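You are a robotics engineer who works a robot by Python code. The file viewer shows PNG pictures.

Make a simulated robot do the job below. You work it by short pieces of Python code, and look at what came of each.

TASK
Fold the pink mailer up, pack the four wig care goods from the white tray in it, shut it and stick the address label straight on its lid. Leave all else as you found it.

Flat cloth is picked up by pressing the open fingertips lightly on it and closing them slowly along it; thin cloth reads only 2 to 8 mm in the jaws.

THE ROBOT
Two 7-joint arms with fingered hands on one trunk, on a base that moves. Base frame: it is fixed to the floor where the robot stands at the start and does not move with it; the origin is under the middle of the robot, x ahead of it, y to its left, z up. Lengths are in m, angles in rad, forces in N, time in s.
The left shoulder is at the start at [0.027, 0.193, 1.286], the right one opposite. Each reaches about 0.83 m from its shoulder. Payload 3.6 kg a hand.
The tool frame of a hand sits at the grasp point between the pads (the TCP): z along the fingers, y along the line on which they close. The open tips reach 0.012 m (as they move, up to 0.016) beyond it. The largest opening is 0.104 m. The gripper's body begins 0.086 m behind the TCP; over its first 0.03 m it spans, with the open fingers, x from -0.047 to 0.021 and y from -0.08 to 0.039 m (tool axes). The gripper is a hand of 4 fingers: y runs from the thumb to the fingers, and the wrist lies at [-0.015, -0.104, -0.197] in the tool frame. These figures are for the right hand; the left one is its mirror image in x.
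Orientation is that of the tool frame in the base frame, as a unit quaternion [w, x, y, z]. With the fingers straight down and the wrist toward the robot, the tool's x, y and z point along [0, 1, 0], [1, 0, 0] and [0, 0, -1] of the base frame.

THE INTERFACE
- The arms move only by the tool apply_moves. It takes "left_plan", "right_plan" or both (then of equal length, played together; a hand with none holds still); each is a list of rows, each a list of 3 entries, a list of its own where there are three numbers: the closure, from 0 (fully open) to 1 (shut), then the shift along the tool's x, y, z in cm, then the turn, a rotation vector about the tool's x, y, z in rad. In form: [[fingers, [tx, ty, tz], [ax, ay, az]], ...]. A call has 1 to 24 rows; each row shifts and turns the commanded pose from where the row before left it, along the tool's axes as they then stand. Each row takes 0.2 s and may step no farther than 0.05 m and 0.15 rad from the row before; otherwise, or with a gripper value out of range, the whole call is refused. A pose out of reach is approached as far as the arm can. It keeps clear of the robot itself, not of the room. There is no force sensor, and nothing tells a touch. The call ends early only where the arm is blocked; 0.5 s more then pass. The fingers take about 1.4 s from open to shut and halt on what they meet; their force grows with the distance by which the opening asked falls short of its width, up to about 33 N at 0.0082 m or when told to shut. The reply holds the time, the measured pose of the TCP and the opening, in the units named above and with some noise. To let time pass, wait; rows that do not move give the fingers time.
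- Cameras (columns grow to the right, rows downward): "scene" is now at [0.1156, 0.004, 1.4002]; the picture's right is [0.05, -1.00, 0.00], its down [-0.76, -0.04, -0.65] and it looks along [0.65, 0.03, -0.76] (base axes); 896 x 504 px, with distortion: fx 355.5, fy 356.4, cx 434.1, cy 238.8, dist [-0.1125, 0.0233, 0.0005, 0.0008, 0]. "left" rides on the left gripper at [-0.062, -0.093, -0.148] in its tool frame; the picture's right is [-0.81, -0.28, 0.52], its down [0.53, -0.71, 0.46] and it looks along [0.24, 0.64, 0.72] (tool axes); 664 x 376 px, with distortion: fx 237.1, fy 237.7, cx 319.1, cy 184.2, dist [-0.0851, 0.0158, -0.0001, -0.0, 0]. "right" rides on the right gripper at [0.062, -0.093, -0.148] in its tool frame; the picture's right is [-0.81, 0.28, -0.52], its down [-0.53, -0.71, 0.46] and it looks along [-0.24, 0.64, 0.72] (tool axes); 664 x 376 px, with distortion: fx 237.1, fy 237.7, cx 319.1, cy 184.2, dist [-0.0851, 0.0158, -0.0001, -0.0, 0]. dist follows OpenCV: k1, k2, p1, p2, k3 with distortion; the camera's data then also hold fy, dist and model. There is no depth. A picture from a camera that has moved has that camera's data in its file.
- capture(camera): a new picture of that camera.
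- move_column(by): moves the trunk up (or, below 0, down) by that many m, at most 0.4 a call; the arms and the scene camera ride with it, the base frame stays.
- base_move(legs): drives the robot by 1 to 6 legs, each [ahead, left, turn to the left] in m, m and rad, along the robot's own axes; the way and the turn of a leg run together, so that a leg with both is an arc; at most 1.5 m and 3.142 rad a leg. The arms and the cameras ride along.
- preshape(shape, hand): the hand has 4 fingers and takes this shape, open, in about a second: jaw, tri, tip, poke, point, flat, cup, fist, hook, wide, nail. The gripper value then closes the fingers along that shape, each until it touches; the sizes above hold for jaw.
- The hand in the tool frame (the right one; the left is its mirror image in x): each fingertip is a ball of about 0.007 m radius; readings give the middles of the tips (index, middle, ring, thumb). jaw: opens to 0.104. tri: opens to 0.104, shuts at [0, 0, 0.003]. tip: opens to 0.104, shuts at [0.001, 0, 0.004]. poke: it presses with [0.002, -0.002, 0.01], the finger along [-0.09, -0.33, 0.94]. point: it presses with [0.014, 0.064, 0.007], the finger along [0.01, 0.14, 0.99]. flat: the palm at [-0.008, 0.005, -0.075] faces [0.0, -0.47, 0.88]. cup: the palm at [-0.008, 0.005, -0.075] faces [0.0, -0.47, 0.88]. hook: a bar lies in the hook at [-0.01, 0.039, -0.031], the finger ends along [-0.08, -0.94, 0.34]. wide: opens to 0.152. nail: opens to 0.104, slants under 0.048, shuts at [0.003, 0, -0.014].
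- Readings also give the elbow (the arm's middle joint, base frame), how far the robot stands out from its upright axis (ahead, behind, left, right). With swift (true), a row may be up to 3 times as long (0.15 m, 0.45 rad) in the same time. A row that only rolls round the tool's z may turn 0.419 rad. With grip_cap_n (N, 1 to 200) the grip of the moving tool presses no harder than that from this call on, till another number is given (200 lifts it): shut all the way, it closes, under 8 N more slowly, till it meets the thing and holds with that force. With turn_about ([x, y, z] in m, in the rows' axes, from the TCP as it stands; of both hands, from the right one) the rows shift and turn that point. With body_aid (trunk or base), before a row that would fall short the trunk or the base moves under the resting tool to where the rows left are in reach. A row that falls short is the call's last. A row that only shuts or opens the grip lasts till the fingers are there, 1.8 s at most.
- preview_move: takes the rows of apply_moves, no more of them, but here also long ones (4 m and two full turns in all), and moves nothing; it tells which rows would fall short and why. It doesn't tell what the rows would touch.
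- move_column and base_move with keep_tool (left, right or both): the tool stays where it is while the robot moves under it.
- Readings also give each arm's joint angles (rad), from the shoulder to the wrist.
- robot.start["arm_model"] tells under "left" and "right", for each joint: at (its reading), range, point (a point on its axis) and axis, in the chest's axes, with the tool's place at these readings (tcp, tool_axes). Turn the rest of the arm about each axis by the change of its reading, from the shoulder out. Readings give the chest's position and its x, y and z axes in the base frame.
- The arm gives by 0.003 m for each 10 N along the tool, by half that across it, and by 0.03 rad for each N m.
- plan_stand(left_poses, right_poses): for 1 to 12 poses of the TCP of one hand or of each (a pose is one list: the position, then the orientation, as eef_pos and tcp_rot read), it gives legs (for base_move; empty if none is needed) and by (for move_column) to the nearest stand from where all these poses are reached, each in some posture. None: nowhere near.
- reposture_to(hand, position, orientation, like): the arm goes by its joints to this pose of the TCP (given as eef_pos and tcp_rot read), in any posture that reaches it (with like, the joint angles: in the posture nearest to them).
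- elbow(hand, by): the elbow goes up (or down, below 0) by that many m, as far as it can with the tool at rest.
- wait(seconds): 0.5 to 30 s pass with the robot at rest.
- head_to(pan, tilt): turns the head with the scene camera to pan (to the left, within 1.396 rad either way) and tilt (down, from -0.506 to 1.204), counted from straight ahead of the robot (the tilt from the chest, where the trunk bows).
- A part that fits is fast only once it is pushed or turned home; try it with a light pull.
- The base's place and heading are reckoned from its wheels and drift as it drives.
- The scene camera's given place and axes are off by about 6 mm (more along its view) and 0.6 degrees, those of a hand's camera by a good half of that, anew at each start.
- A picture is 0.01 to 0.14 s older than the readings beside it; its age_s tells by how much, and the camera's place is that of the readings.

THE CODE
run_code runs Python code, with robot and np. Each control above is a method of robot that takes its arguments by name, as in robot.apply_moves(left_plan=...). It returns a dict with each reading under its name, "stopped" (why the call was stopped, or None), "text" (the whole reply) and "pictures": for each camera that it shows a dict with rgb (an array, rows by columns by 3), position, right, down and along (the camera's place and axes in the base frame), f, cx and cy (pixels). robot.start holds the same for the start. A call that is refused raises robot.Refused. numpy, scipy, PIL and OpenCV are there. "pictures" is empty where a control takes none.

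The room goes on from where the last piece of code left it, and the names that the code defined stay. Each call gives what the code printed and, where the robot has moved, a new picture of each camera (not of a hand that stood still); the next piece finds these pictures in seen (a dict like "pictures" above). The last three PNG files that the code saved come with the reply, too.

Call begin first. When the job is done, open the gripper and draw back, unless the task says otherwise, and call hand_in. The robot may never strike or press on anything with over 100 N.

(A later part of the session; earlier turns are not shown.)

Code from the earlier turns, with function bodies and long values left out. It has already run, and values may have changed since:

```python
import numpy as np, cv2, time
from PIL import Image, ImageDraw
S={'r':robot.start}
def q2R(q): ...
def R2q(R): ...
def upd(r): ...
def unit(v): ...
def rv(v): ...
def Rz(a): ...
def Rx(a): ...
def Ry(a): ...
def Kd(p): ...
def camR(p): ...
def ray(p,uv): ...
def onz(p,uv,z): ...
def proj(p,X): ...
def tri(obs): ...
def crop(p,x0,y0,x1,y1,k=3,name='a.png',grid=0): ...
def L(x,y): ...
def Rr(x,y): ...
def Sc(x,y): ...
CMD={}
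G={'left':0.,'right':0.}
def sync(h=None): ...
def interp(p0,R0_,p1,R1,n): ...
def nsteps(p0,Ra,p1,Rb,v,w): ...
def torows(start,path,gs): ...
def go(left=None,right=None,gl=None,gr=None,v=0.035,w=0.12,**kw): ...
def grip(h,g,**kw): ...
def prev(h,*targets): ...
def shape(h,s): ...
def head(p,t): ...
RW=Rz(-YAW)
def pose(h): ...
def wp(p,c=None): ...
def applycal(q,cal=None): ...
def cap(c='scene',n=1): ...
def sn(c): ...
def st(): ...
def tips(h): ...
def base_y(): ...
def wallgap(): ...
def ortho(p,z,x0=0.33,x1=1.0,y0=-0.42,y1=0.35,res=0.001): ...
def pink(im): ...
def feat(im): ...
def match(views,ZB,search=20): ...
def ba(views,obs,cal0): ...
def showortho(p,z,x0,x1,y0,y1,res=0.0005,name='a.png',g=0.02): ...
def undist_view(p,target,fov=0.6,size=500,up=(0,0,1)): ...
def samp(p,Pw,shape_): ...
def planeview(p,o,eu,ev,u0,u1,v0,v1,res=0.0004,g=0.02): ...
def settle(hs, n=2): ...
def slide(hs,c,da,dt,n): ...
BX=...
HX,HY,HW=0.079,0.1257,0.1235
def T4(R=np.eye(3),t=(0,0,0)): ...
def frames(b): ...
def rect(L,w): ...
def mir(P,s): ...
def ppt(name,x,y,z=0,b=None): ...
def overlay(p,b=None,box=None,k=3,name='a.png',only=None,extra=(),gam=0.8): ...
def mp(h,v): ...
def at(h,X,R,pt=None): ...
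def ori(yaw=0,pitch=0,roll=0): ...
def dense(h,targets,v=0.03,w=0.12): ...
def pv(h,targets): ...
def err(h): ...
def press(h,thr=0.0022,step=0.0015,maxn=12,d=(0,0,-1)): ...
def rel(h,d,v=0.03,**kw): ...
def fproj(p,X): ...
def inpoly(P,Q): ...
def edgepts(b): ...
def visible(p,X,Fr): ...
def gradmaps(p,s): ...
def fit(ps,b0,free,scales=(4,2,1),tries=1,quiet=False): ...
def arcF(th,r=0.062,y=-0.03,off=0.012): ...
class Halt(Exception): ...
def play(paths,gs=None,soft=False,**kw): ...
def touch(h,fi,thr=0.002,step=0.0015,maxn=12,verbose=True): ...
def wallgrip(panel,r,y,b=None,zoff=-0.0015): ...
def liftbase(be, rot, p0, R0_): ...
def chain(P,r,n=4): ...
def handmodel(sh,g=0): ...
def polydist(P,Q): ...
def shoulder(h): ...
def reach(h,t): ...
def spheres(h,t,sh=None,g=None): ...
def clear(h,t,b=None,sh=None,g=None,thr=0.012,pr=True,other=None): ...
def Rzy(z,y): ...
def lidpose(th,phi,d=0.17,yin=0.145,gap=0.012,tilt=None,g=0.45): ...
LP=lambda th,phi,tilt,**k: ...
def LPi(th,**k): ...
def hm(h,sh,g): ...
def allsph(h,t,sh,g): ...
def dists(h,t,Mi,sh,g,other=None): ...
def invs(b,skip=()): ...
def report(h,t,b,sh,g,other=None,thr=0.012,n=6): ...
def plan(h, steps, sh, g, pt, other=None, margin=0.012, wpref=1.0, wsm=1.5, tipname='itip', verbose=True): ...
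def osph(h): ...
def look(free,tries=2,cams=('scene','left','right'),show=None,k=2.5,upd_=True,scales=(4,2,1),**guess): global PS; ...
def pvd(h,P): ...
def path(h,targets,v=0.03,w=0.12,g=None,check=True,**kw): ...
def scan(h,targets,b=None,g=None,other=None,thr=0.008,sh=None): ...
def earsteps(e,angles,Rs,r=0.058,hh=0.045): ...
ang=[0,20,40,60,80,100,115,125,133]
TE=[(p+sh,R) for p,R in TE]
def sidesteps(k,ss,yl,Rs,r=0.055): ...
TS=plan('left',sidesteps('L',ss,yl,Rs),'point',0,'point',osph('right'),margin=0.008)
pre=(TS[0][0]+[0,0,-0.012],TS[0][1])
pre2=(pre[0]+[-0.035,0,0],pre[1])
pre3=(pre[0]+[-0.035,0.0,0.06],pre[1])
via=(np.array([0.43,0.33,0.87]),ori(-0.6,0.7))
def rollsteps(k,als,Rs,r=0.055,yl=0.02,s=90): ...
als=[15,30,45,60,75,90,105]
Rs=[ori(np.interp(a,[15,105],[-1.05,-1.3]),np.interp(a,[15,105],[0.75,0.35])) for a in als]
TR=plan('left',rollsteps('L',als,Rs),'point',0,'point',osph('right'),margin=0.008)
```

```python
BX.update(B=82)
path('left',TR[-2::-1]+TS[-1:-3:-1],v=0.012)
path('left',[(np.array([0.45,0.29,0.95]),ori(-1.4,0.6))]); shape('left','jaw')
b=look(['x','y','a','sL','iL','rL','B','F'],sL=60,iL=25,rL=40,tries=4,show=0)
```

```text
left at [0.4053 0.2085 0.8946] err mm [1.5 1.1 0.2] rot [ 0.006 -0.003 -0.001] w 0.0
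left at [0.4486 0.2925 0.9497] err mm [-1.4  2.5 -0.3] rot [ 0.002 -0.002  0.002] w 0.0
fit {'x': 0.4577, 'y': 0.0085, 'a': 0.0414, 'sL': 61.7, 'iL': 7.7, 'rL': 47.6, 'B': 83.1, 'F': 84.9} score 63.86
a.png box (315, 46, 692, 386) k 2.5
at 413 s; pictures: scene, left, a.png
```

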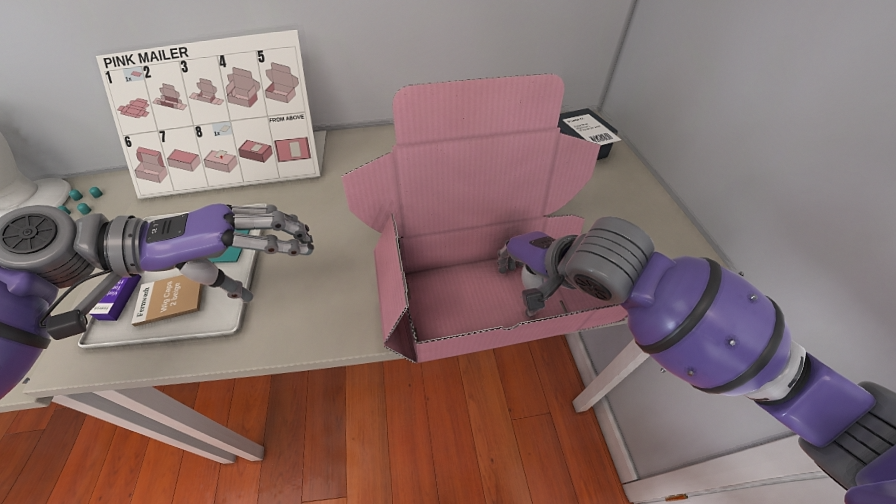

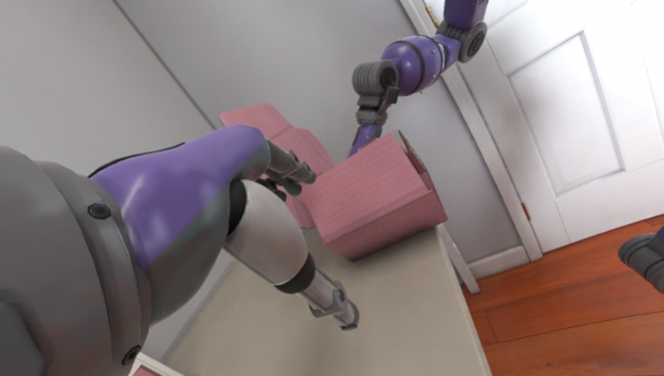

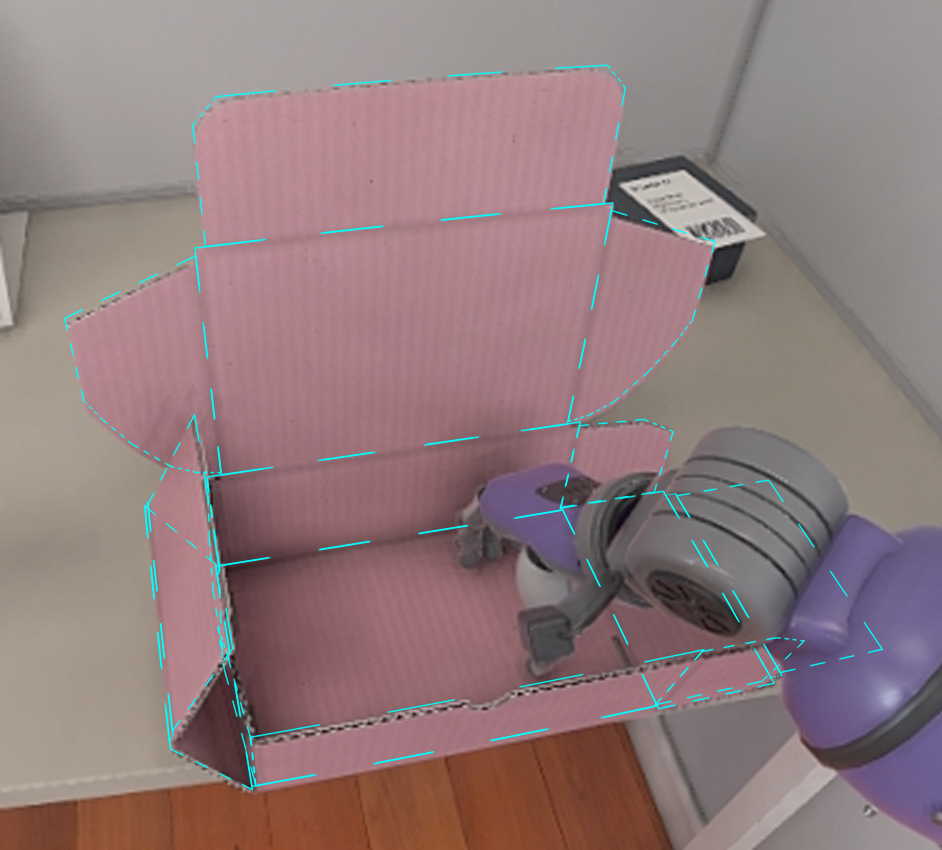

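```python
src15=r'''
def jawroll(h,k,s,al,rf,pitch=None,g=None,tgap=0.002,th=None,xc=-0.011):
    sg=1 if k=='L' else -1
    b=dict(BX,**{'s'+k:s,'r'+k:min(al/2,90),'i'+k:al-min(al/2,90)})
    Pf=ppt('i'+k,rf,-sg*xc,-0.0105,b); inw=Rz(BX['a'])@[0,-sg,0]
    if g is None:
        dy=(Pf-ppt('base',xc,sg*(HY+0.0105+tgap),0))@inw; span=dy/np.cos(pitch); g=float(np.clip((0.119-span)/0.108,0,1))
    R=ori(BX['a']-sg*np.pi/2,pitch)
    return (Pf-R@[0,0.059-0.055*g,0.003],R),g,b
def playg(h,TG,v=0.006,w=0.06,dg=0.03,**kw):
    P=[];Gs=[];c=CMD[h];g0=G[h]
    for t,g in TG:
        n=max(nsteps(*c,*t,v,w),int(np.ceil(abs(g-g0)/dg))); P+=interp(*c,*t,n); Gs+=list(np.linspace(g0,g,n+1)[1:]); c=t;g0=g
    if not pvd(h,P): raise Halt()
    return play({h:P},{h:Gs},**kw)
'''
open('h15.py','w').write(src15); exec(src15)
BX.update(x=0.456,y=0.009,a=0.0415)
spec=[(55,50,0.06,0.75,0.1),(62,55,0.06,0.75,0.1),(75,58,0.06,0.68,0.1),(88,62,0.06,0.6,0.1),(90,80,0.06,0.48,0.15),(90,100,0.06,0.33,None),(90,120,0.058,0.2,None),(90,135,0.057,0.12,None),(90,150,0.056,0.05,None),(90,165,0.055,0.0,None),(90,178,0.055,0.0,None)]
JR=[jawroll('left','L',s,al,rf,p,g) for s,al,rf,p,g in spec]
for (t,g,b),sp in zip(JR,spec): print(sp[:2],t[0].round(3),round(g,2),report('left',t,b,'jaw',g,osph('right'),thr=0.015,n=8))
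pre=(JR[0][0][0]+[0,0.03,0.01],JR[0][0][1]); scan('left',[pre],g=0.1); pvd('left',dense('left',[pre]+[j[0] for j in JR]))
```

```text
(55, 50) [0.436 0.218 0.902] 0.1 reach 0.44 itip-iL:-1 mtip-iL:-1 rtip-iL:2 m-iL:14 i-iL:14
(62, 55) [0.437 0.195 0.904] 0.1 reach 0.44 itip-iL:-2 mtip-iL:-1 rtip-iL:2
(75, 58) [0.439 0.163 0.907] 0.1 reach 0.43 itip-iL:-2 mtip-iL:-2 rtip-iL:2
(88, 62) [0.44  0.132 0.9  ] 0.1 reach 0.42 itip-iL:-2 mtip-iL:-1 rtip-iL:3
(90, 80) [0.44  0.118 0.888] 0.15 reach 0.42 itip-iL:-1 mtip-iL:-1 rtip-iL:3 ttip-eFL:14 i-iL:14
(90, 100) [0.441 0.107 0.877] 0.32 reach 0.42 ttip-eFL:-3 itip-iL:-1 mtip-iL:-1 ttip-sL:2 rtip-iL:3 t-sL:5 t-rL:6 t-eFL:8
(90, 120) [0.441 0.109 0.862] 0.39 reach 0.42 ttip-eFL:-3 itip-iL:-1 mtip-iL:-0 t-eFL:1 ttip-sL:2 t-sL:3 rtip-iL:3 t-rL:3
(90, 135) [0.441 0.112 0.851] 0.47 reach 0.42 ttip-eFL:-3 t-eFL:-2 itip-iL:-0 mtip-iL:0 t-sL:1 t-rL:2 ttip-sL:2 rtip-iL:3
(90, 150) [0.441 0.117 0.842] 0.57 reach 0.43 t-eFL:-3 ttip-eFL:-2 itip-iL:0 mtip-iL:1 t-sL:1 t-rL:2 ttip-sL:2 rtip-iL:3
(90, 165) [0.44  0.123 0.836] 0.69 reach 0.43 ttip-eFL:-2 t-eFL:-2 itip-iL:1 mtip-iL:1 t-sL:2 ttip-sL:2 rtip-iL:3 t-rL:4
(90, 178) [0.44  0.129 0.831] 0.8 reach 0.43 ttip-eFL:-2 t-eFL:0 itip-iL:2 mtip-iL:2 rtip-iL:2 ttip-sL:2 t-sL:5 t-rL:7
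scan left n 4 reach 0.42..0.45 {}
at 413 s; pictures: scene
```

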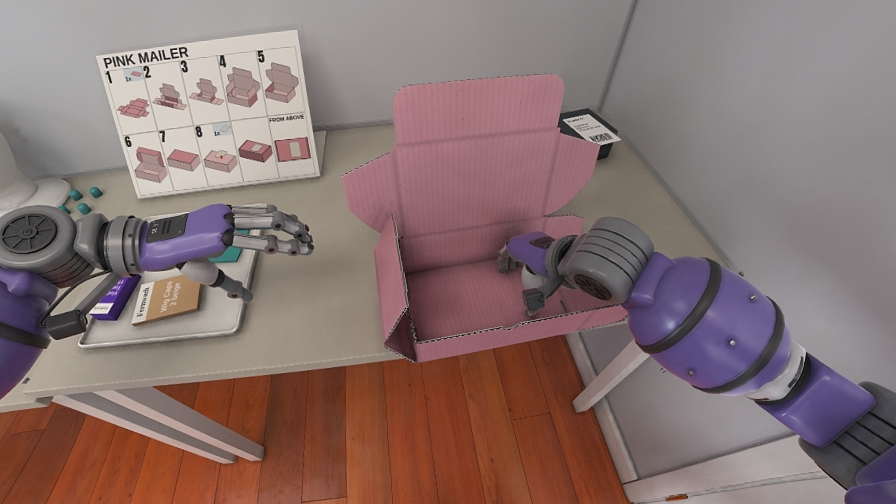

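```python
def playg(h,TG,v=0.006,w=0.06,dg=0.035,**kw):
    P=[];Gs=[];c=CMD[h];g0=G[h];gq=g0
    for t,g in TG:
        n=nsteps(*c,*t,v,w); n=max(n,int(abs(g-g0)/0.06)); P+=interp(*c,*t,n)
        for x in np.linspace(g0,g,n+1)[1:]:
            if abs(x-gq)>=dg: gq=x
            Gs.append(gq)
        c=t;g0=g
    if len(P)>1 and not pvd(h,P): raise Halt()
    return play({h:P},{h:Gs},**kw)
import inspect
open('h16.py','w').write('''
def playg(h,TG,v=0.006,w=0.06,dg=0.035,**kw):
    P=[];Gs=[];c=CMD[h];g0=G[h];gq=g0
    for t,g in TG:
        n=nsteps(*c,*t,v,w); n=max(n,int(abs(g-g0)/0.06)); P+=interp(*c,*t,n)
        for x in np.linspace(g0,g,n+1)[1:]:
            if abs(x-gq)>=dg: gq=x
            Gs.append(gq)
        c=t;g0=g
    if len(P)>1 and not pvd(h,P): raise Halt()
    return play({h:P},{h:Gs},**kw)
''')
settle(['left'],3)
path('left',[pre],g=0.1)
playg('left',[(t,g) for t,g,b in JR[:9]],grip_cap_n=15)
print(tips('left'))
b=look(['x','y','a','sL','iL','B'],sL=89,iL=65,rL=80,tries=2,show=0,upd_=False,scales=(2,1))
```

```text
left at [0.435  0.2474 0.9104] err mm [-1.3 -0.4 -1.2] rot [ 0.001 -0.004 -0.004] w 0.095
left at [0.4409 0.1154 0.8421] err mm [ 0.4 -1.6 -0.3] rot [ 0.002  0.002 -0.003] w 0.0435
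[[0.4363 0.0855 0.8394]
 [0.4529 0.0829 0.8389]
 [0.4699 0.0886 0.8431]
 [0.4405 0.1408 0.8381]]
fit {'x': 0.4564, 'y': 0.0106, 'a': 0.038, 'sL': 87.5, 'iL': 56.8, 'B': 84.4} score 46.22
a.png box (314, 49, 692, 387) k 2.5
at 424 s; pictures: scene, left, a.png
```

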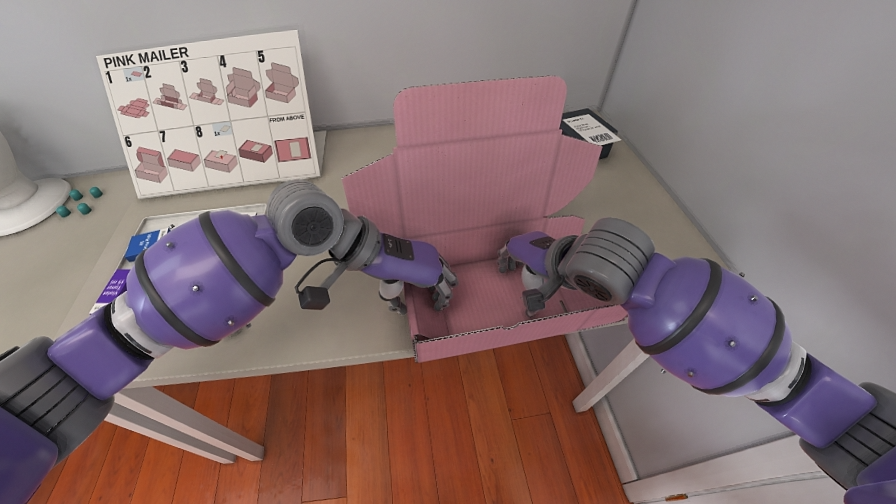

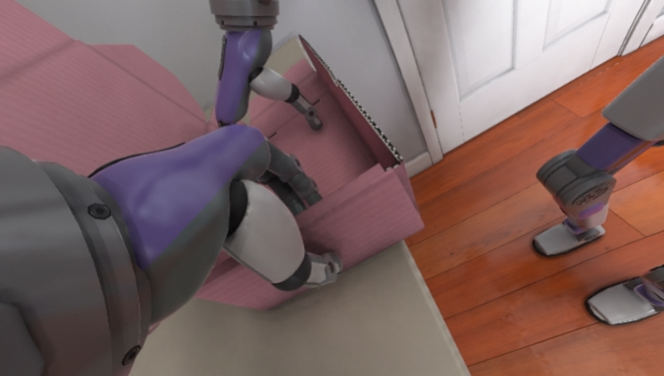

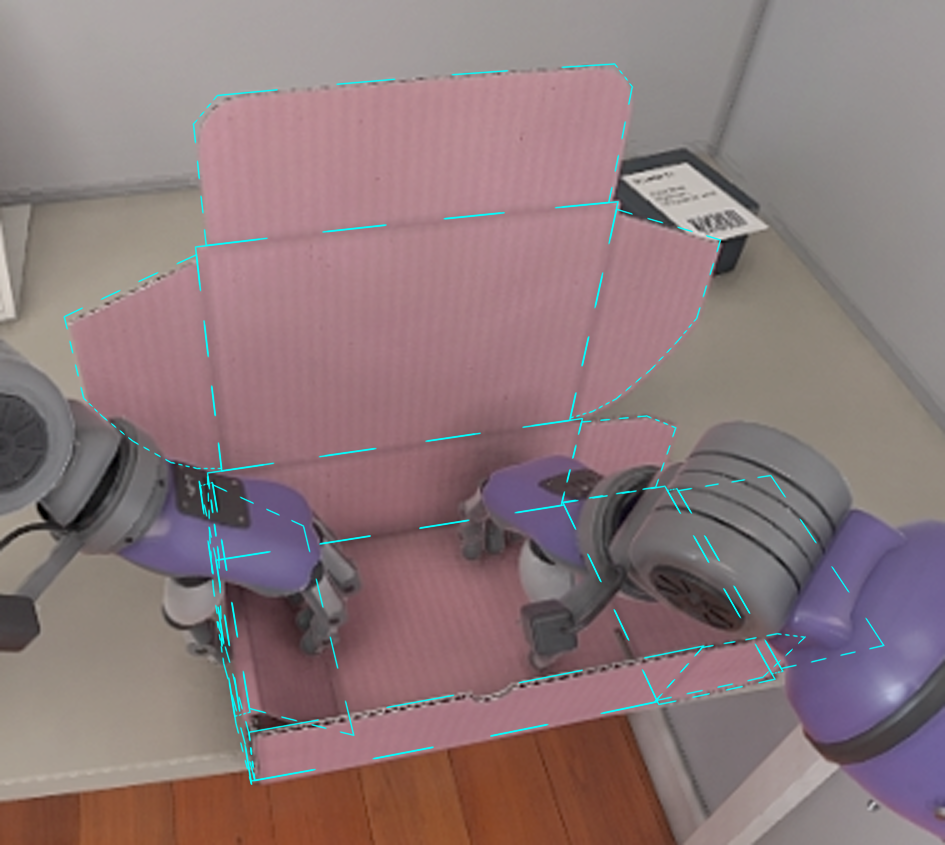

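```python
playg('left',[(t,g) for t,g,b in JR[9:]],v=0.004)
print(S['r']['left_width'],tips('left')); p1=cap('right',2)
t=(CMD['left'][0]+[0,0.003,-0.002],CMD['left'][1])
play({'left':[t,t,t,t]},{'left':[0.86,0.92,1,1]}); grip('left',1)
print(S['r']['left_width'],tips('left')); p2=cap('right',2)
Image.fromarray(np.hstack([cv2.resize((255*(p['rgb'][0:250,0:300]/255.)**0.7).astype(np.uint8),None,fx=3,fy=3,interpolation=cv2.INTER_CUBIC) for p in(p1,p2)])).save('a.png')
```

```text
left at [0.4409 0.1276 0.8314] err mm [ 0.9 -1.3  0.9] rot [ 0.004 -0.    -0.003] w 0.027
0.027 [[0.4356 0.1064 0.8272]
 [0.4523 0.1073 0.8278]
 [0.4693 0.1076 0.8316]
 [0.4394 0.1415 0.8297]]
left at [0.4408 0.1301 0.8304] err mm [ 0.8 -1.8  1.9] rot [-0.004 -0.002 -0.003] w 0.0238
left at [0.4408 0.1303 0.8303] err mm [ 0.8 -1.6  1.8] rot [-0.002 -0.002 -0.003] w 0.0238
0.0238 [[0.4352 0.1114 0.8272]
 [0.4535 0.1117 0.8278]
 [0.4686 0.1121 0.8308]
 [0.4395 0.1427 0.8293]]
at 428 s; pictures: scene, left, a.png
```

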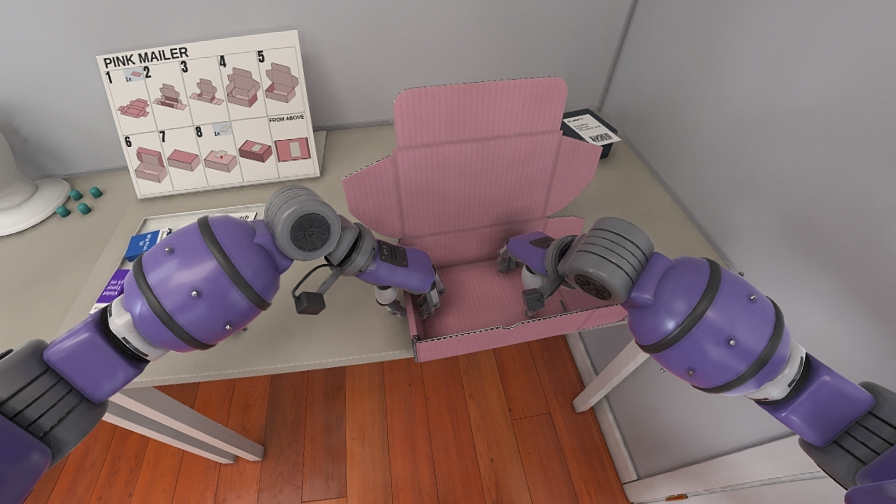

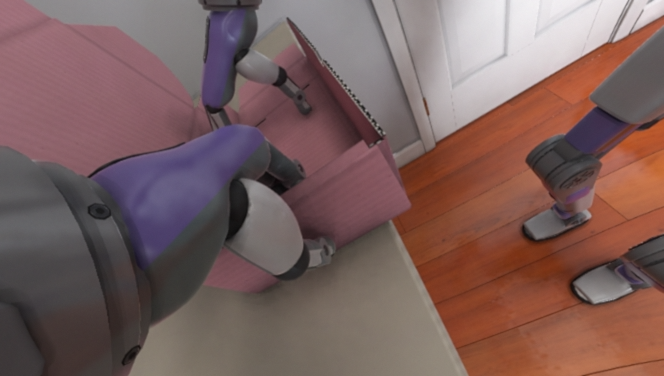

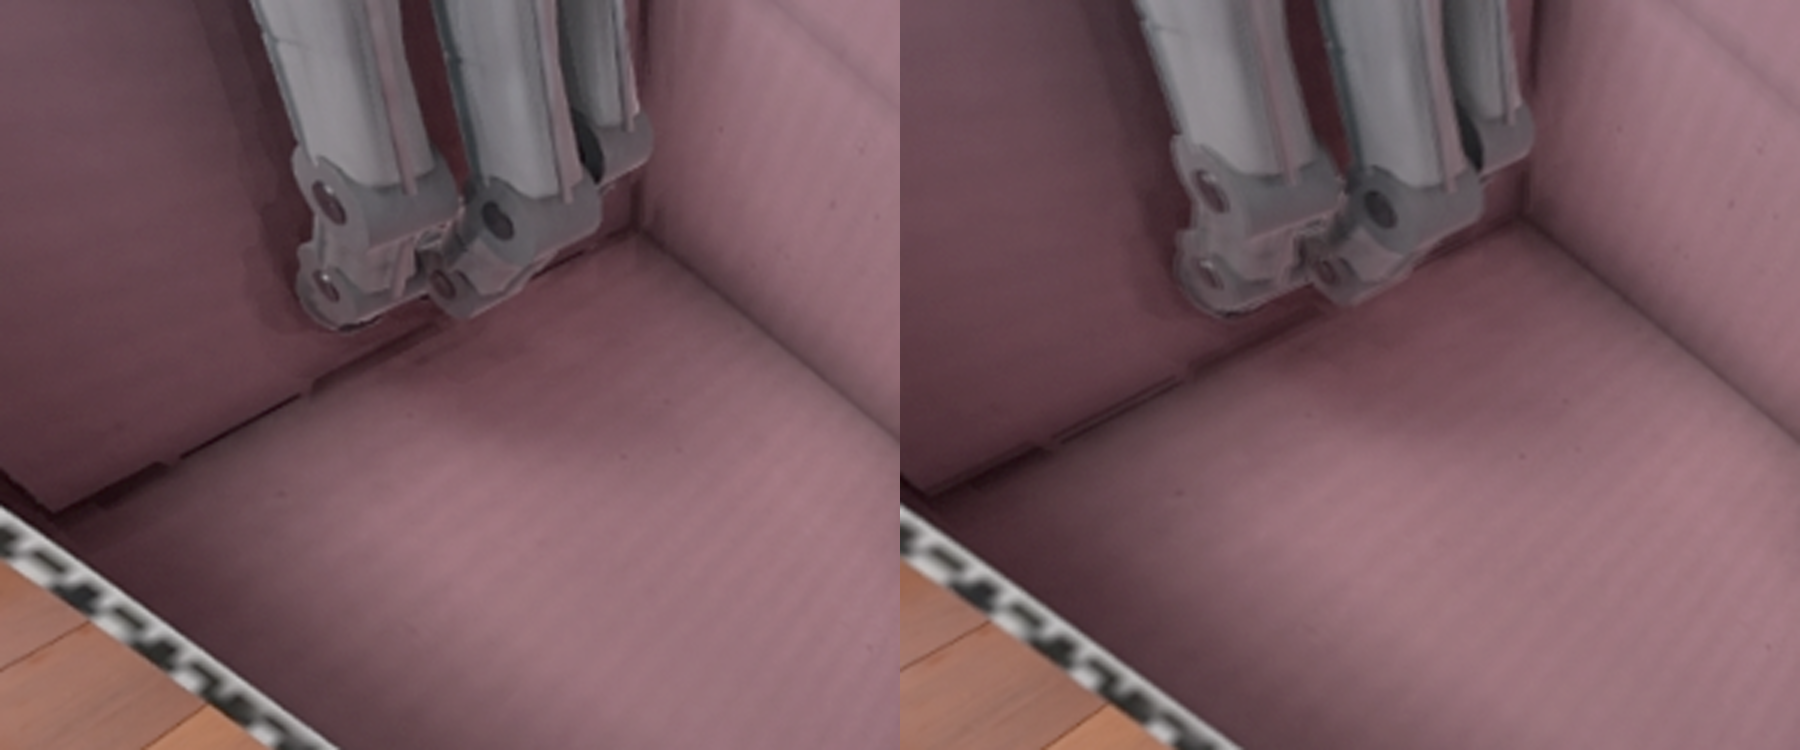

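```python
grip('left',1,grip_cap_n=33); upd(robot.wait(seconds=0.7))
print(S['r']['left_width'],tips('left')); p3=cap('right',2)
def gam(im,g=0.7): return (255*(im/255.)**g).astype(np.uint8)
def big(im,k): return cv2.resize(gam(im),None,fx=k,fy=k,interpolation=cv2.INTER_CUBIC)
sl=[ppt('base',x,y) for x in(-0.058,-0.026,0.026,0.058) for y in (0.1172,0.1217)]
a=overlay(p3,dict(BX,sL=90,rL=90,iL=90),box=(0,40,240,200),k=5,name='a.png',only=['base','iL'],extra=sl,gam=0.6)
```

```text
left at [0.4393 0.1332 0.8302] err mm [-0.7  1.4  1.7] rot [ 0.006 -0.001 -0.003] w 0.0156
0.0137 [[0.4354 0.1217 0.826 ]
 [0.4492 0.1207 0.8271]
 [0.4654 0.122  0.8289]
 [0.439  0.139  0.8281]]
a.png box (0, 40, 240, 200) k 5
at 429 s; pictures: scene, right, left, a.png
```

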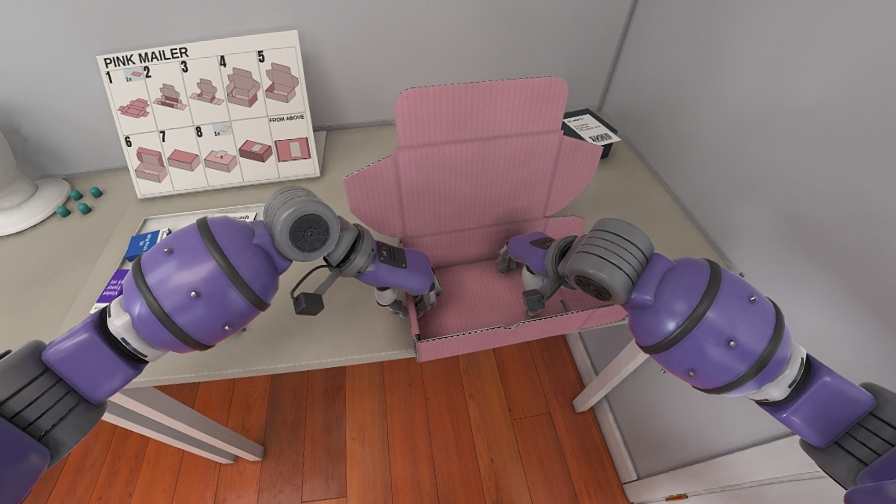

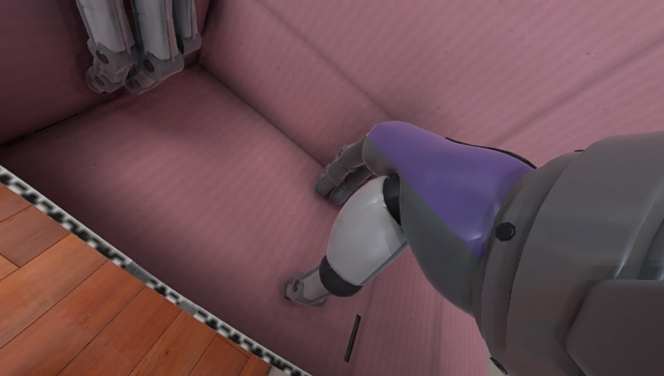

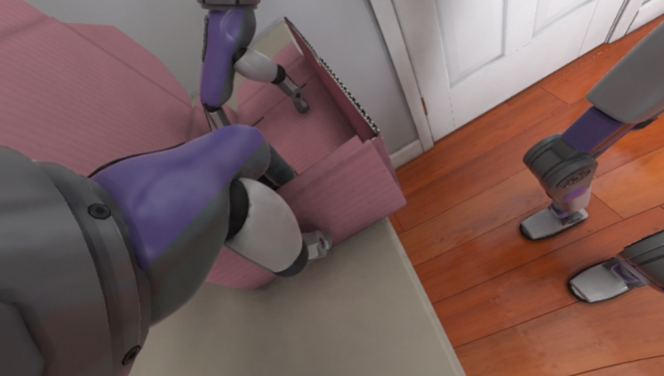

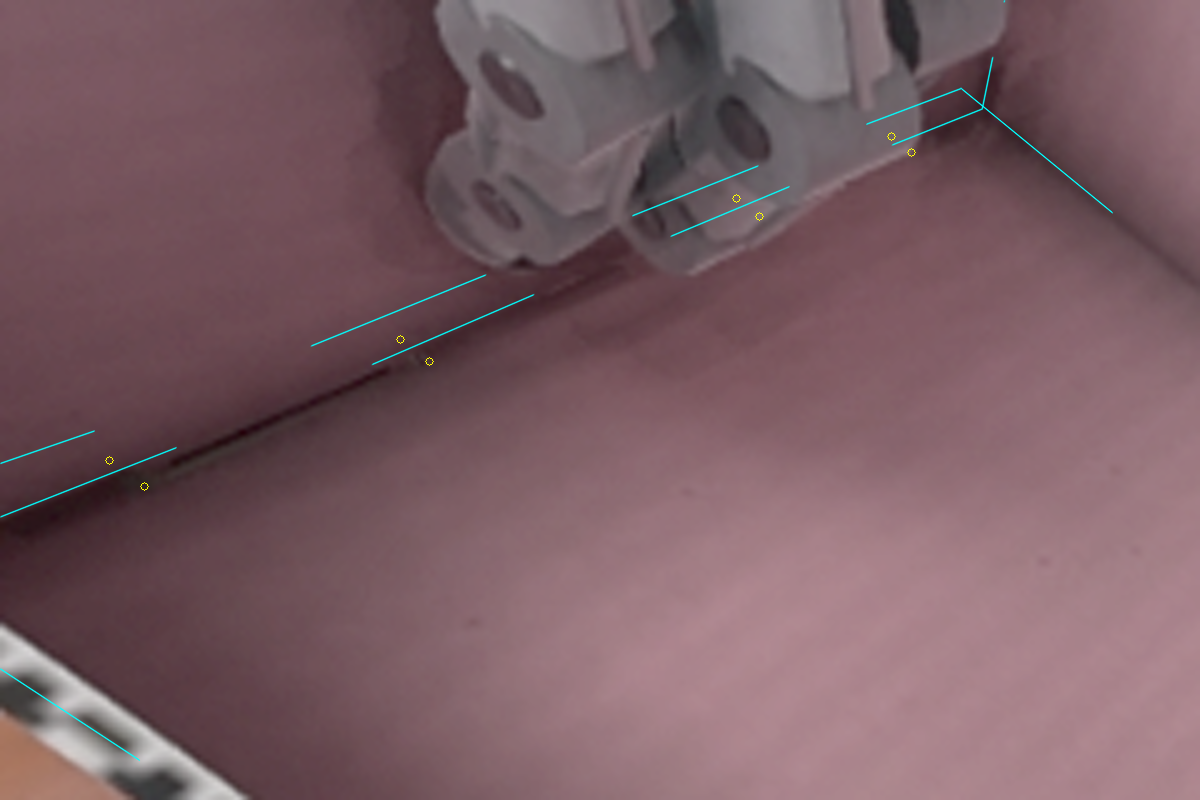

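```python
grip('left',0.72); upd(robot.wait(seconds=1)); p4=cap('right',2)
grip('left',0.5); rel('left',[0,0,0.08],v=0.015)
path('left',[(np.array([0.45,0.26,0.96]),ori(-1.3,0.3))])
BX.update(sL=90,rL=90,iL=90,eFL=90,eBL=90)
look(['x','y','a','B','F'],tries=2,show=0,scales=(2,1),k=3)
overlay(PS[2],box=(0,0,300,240),k=4,name='b.png',only=['base','iL'],extra=sl,gam=0.6)
```

```text
left at [0.4401 0.1313 0.8285] err mm [ 0.1 -0.6 -0. ] rot [ 0.002 -0.    -0.003] w 0.0275
left at [0.44   0.1314 0.8285] err mm [-0.  -0.5 -0. ] rot [ 0.002 -0.    -0.003] w 0.0512
left at [0.4392 0.132  0.9074] err mm [-0.8  0.1 -1.1] rot [ 0.002 -0.    -0.003] w 0.0509
left at [0.4509 0.2598 0.9594] err mm [ 0.9 -0.2 -0.6] rot [ 0.006  0.003 -0.002] w 0.0509
fit {'x': 0.4541, 'y': 0.009, 'a': 0.0388, 'B': 83.7, 'F': 87.6} score 66.16
a.png box (315, 48, 693, 388) k 3
b.png box (0, 0, 300, 240) k 4
at 436 s; pictures: scene, left, a.png, b.png
```

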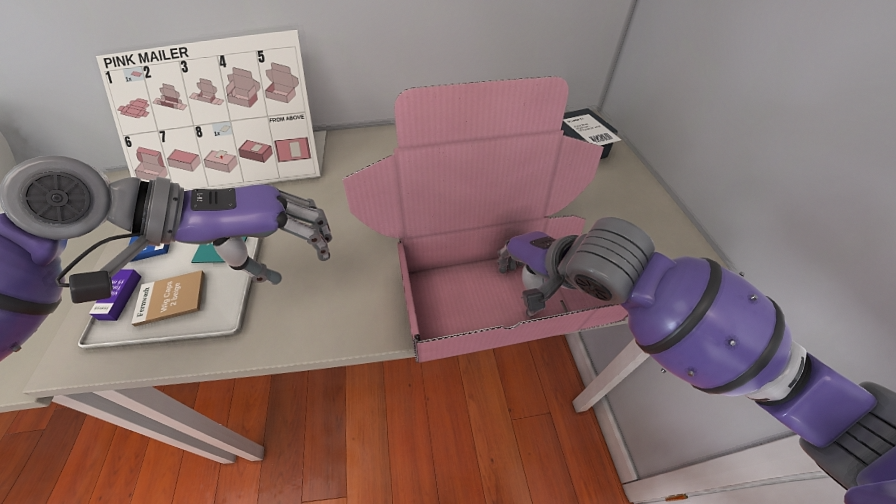

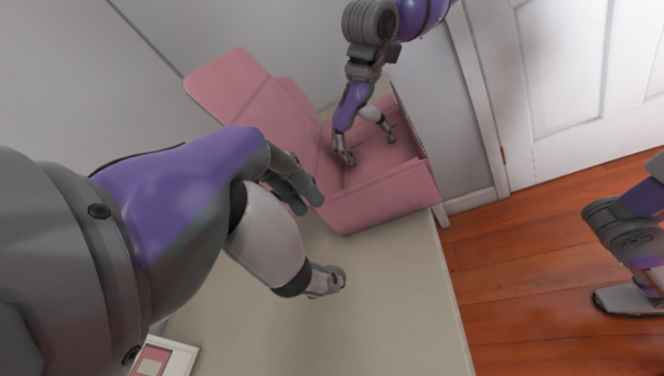

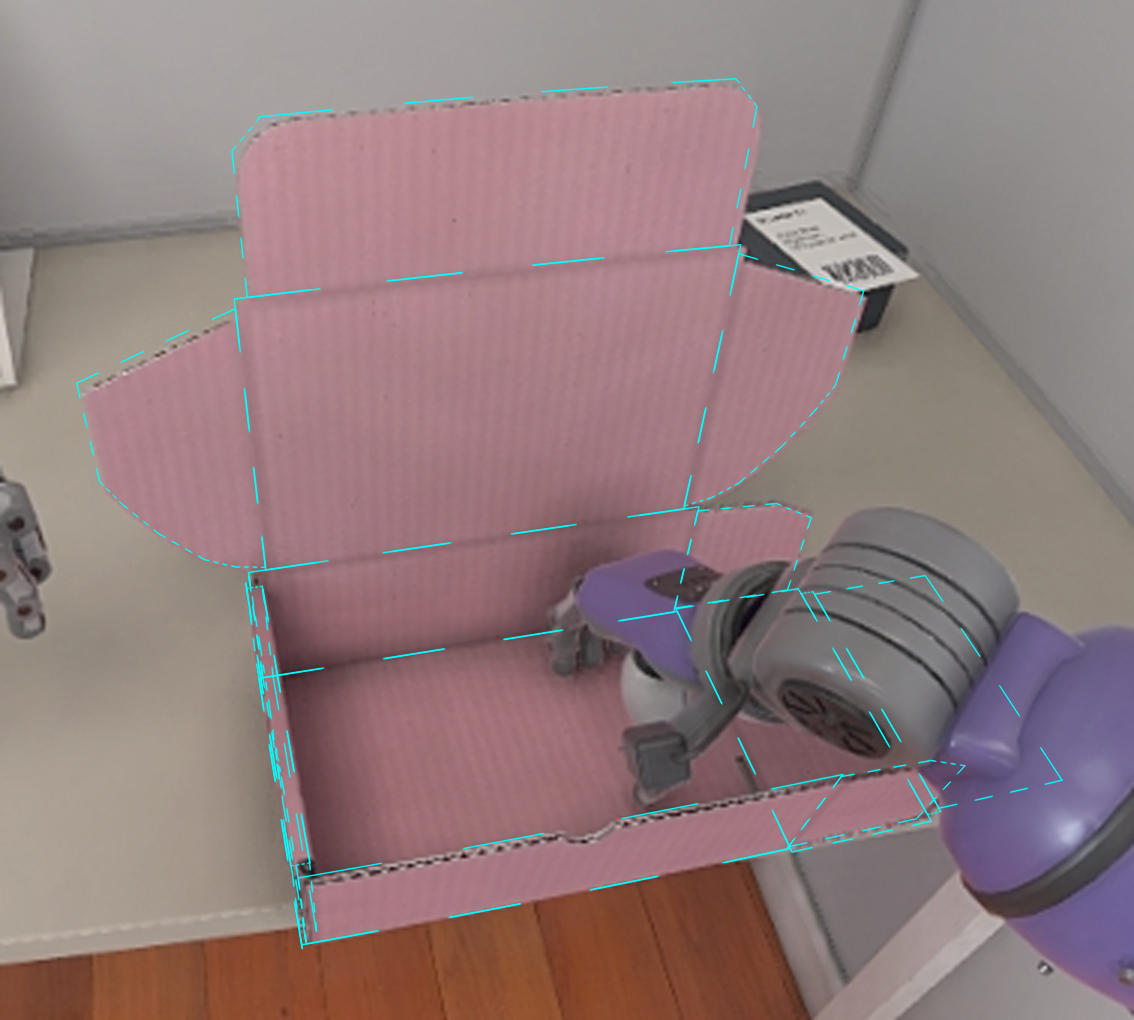

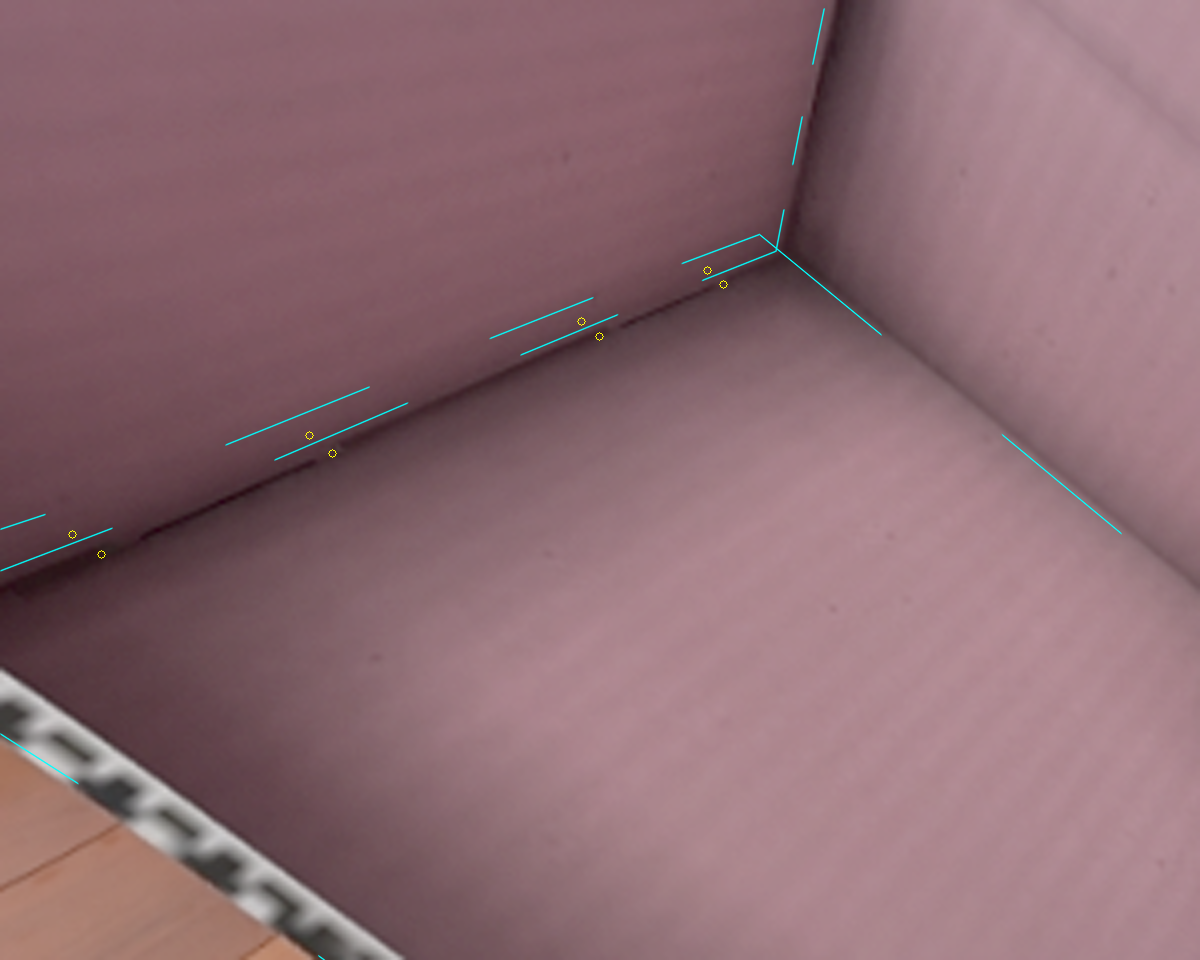

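```python
BX.update(x=0.455)
path('right',[(CMD['right'][0]+[0,0,0.03],CMD['right'][1]),(np.array([0.47,-0.06,0.92]),ori(0.1,0)),(np.array([0.46,-0.13,0.94]),ori(0.0,0.1))],chunk=2)
Rg=ori(BX['a']-np.pi/2,0); X=ppt('base',-0.008,HY-0.004)+[0,0,0.04]
path('left',[(X+[0,0,0.065],Rg)],g=0.55); path('left',[(X,Rg)],v=0.02)
grip('left',1,grip_cap_n=20); print(S['r']['left_fingertips'])
assert pv('left',[(X+[0.01,0.18,0],Rz(-0.08)@Rg)])
slide(['left'],(BX['x'],BX['y']),-0.08,(0.0,0.18),16)
look(['x','y','a'],y=0.19,a=-0.04,tries=4,show=0,k=2.5)
```

```text
right at [ 0.4598 -0.1293  0.9382] err mm [-0.2  0.7 -1.8] rot [ 0.003 -0.003 -0.003] w 0.0729
left at [0.4423 0.1285 0.9077] err mm [ 0.  -1.7  1.7] rot [ 0.     0.002 -0.003] w 0.0466
left at [0.4404 0.13   0.8412] err mm [-1.8 -0.3  0.2] rot [ 0.     0.002 -0.003] w 0.0466
left at [0.4404 0.1301 0.8413] err mm [-1.9 -0.1  0.3] rot [ 0.     0.002 -0.005] w 0.0034
[[-0.0077, 0.007, 0.0046], [0.0121, 0.0068, 0.0028], [0.0276, 0.0071, -0.0002], [-0.0015, -0.0106, 0.0025]]
left every row is in reach
left at [0.453  0.3111 0.842 ] err mm [1.  0.2 1. ] rot [-0.001  0.004  0.003] w 0.0023
fit {'x': 0.4694, 'y': 0.1909, 'a': 0.0702} score 64.36
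a.png box (176, 50, 586, 397) k 2.5
at 448 s; pictures: scene, right, left, a.png
```

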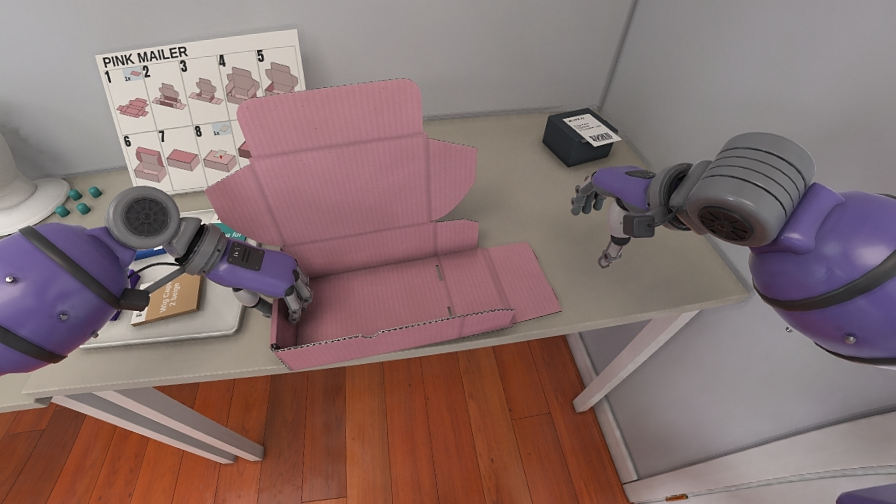

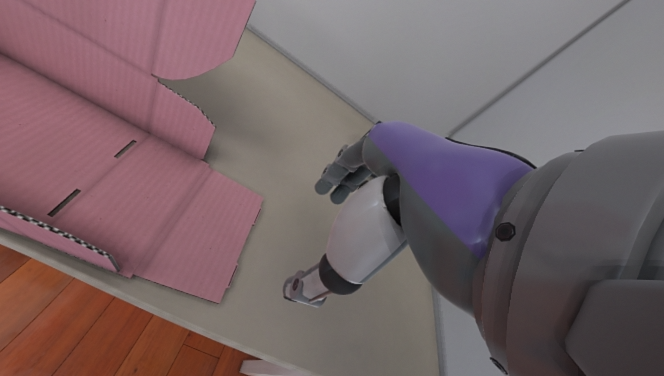

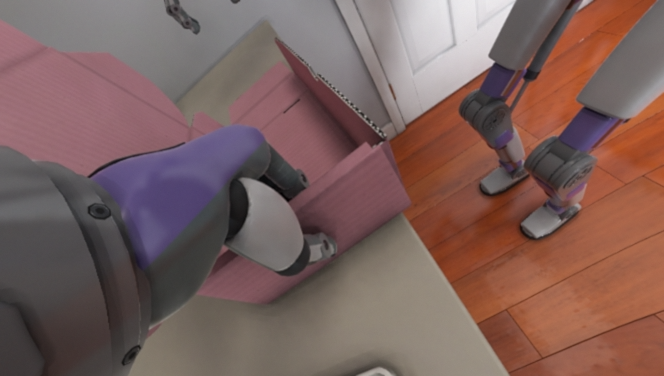

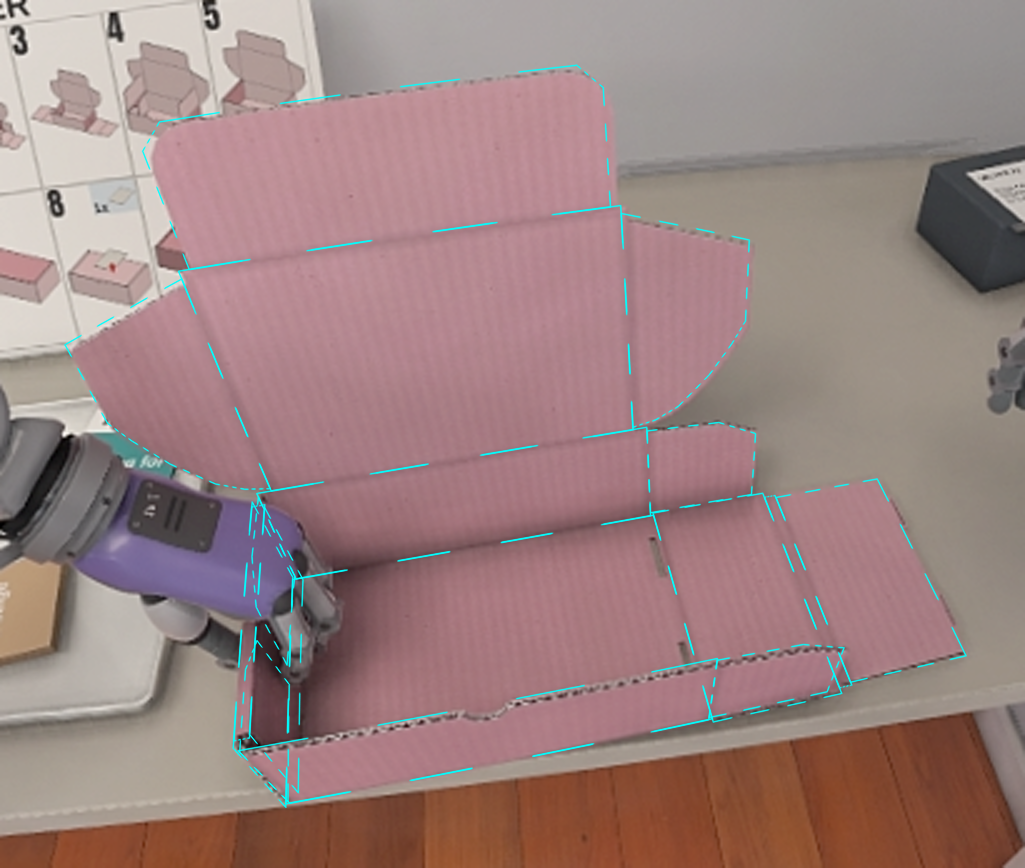

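```python
slide(['left'],(BX['x'],BX['y']),-0.15,(-0.016,0.0),10)
grip('left',0.55,grip_cap_n=200); rel('left',[0,0,0.065],v=0.02)
look(['x','y','a'],x=0.454,a=-0.05,tries=4); print(ppt('iR',0.06,-0.075))
Rp=ori(BX['a']-0.15,0); Xp=ppt('base',0.004,0.05)
T=[(Xp+[0,0,0.105],Rp),(Xp+[0,0,0.02],Rp)]
scan('left',T,g=0.3)
```

```text
left at [0.4536 0.3114 0.8412] err mm [-0.6 -0.7  0.2] rot [ 0.002  0.001 -0.006] w 0.003
left at [0.4538 0.3114 0.8414] err mm [-0.4 -0.8  0.4] rot [ 0.004  0.001 -0.006] w 0.0464
left at [0.4536 0.3104 0.9078] err mm [-0.6 -1.8  1.8] rot [ 0.004  0.001 -0.006] w 0.0464
fit {'x': 0.4626, 'y': 0.1916, 'a': -0.0146} score 60.54
[ 0.3836 -0.0819  0.801 ]
scan left n 22 reach 0.32..0.43 {'base': (8, 'itip', 21)}
at 454 s; pictures: scene, left
```

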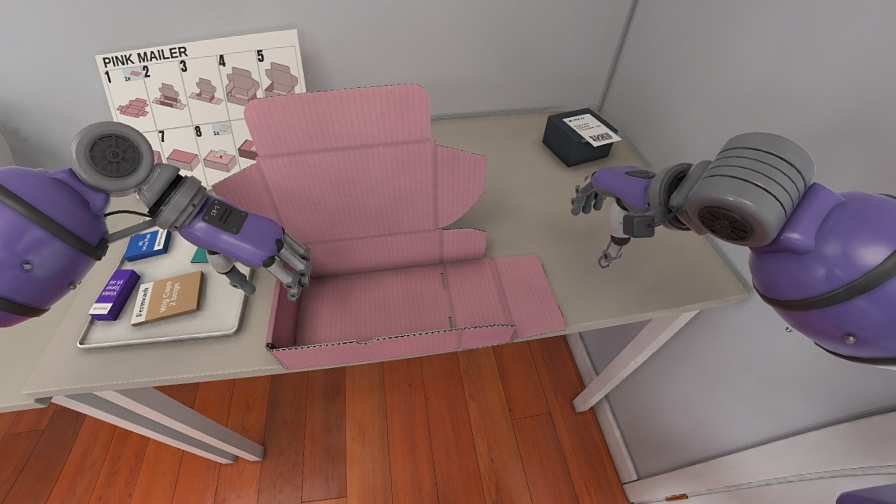

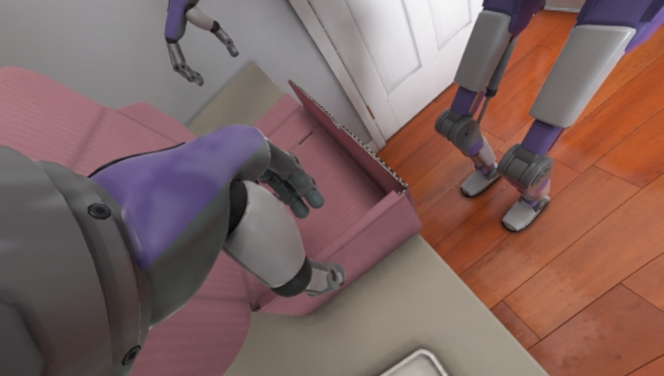

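```python
path('left',T[:1],g=0.3); path('left',T[1:]); press('left',thr=0.005)
shape('right','poke')
look(['x','y','a','B','F'],tries=1,scales=(2,1))
ang=[0,20,40,60,80,100,115,125,133]
TE=plan('right',earsteps('eFR',ang,[ori(np.interp(a,[0,130],[1.0,1.3]),np.interp(a,[0,130],[0.25,0.45])) for a in ang]),'poke',0,'poke',osph('left'))
pre=(TE[0][0]+[-0.012,0,0],TE[0][1]); pre2=(pre[0]+[0.0,-0.045,0.0],pre[1]); pre3=(pre[0]+[0.06,-0.06,0.02],pre[1])
scan('right',[pre3,pre2,pre]); pvd('right',dense('right',[pre3,pre2,pre]+TE))
```

```text
left PREVIEW left hand would fall short: row 13, 14 (row 13: joint 5, 7 at its end (1 is at the shoulder); short by 0.006 m and 0.105 rad; another posture of the arm reaches the last pose; with body_aid the robot looks for a place from which the rows are in reach) | reach [0.43 0.42 0.41 0.39 0.38 0.37 0.36 0.35 0.34 0.33 0.33 0.32 0.32 0.32]
Traceback (most recent call last):
  File "code82", line 2, in <module>
    path('left',T[:1],g=0.3); path('left',T[1:]); press('left',thr=0.005)
    ~~~~^^^^^^^^^^^^^^^^^^^^
Halt
at 454 s; pictures: scene
```

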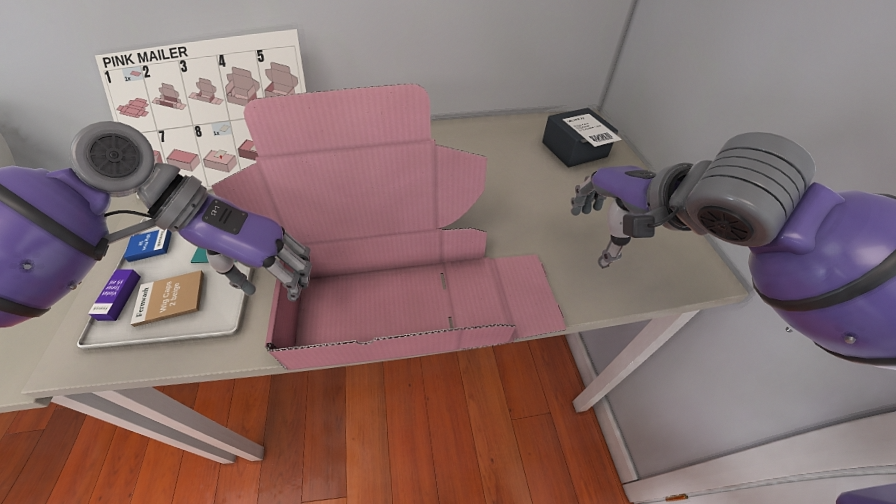

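```python
st()
```

```text
left [0.4536 0.3104 0.9078] y [-0.2  -0.98 -0.  ] z [-0.  0. -1.] w 0.0464 jaw q [1.375, 0.911, -0.92, 1.714, -1.365, 1.429, 2.026] elb [0.245 0.561 1.074]
right [ 0.4595 -0.129   0.9385] y [ 0.99 -0.    0.1 ] z [ 0.1   0.   -0.99] w 0.0729 jaw q [0.674, 1.054, -0.239, 2.33, 0.667, -1.372, 0.773] elb [ 0.126 -0.325  1.036]
t 453.5 stopped None out [0.542, 0.26, 0.502, 0.539]
at 454 s; pictures: none, as the robot has not moved
```

```python
src17=r'''
def repost(h,t,like):
    r=upd(robot.reposture_to(hand=h,position=[float(x) for x in RW.T@t[0]],orientation=[float(x) for x in R2q(RW.T@t[1])],like=like)); sync(h); print(r['stopped'],r[h+'_joint angles'],pose(h)[0])
'''
open('h17.py','w').write(src17); exec(src17)
t=(np.array([0.46,0.52,1.03]),ori(-0.9,0.6))
path('left',[(CMD['left'][0]+[0,0.03,0.05],CMD['left'][1]),t]); st()
```

```text
left at [0.461  0.5197 1.0313] err mm [ 1.  -0.3  1.3] rot [ 0.002  0.003 -0.003] w 0.0464
left [0.461  0.5197 1.0313] y [ 0.51 -0.65  0.56] z [ 0.35 -0.44 -0.83] w 0.0464 jaw q [0.92, 1.712, -0.763, 1.618, -0.065, 0.901, 1.44] elb [0.078 0.641 1.219]
right [ 0.4595 -0.129   0.9385] y [ 0.99 -0.    0.1 ] z [ 0.1   0.   -0.99] w 0.0729 jaw q [0.674, 1.056, -0.239, 2.33, 0.667, -1.372, 0.775] elb [ 0.126 -0.325  1.036]
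t 456.2 stopped None out [0.529, 0.26, 0.613, 0.539]
at 456 s; pictures: scene, left
```

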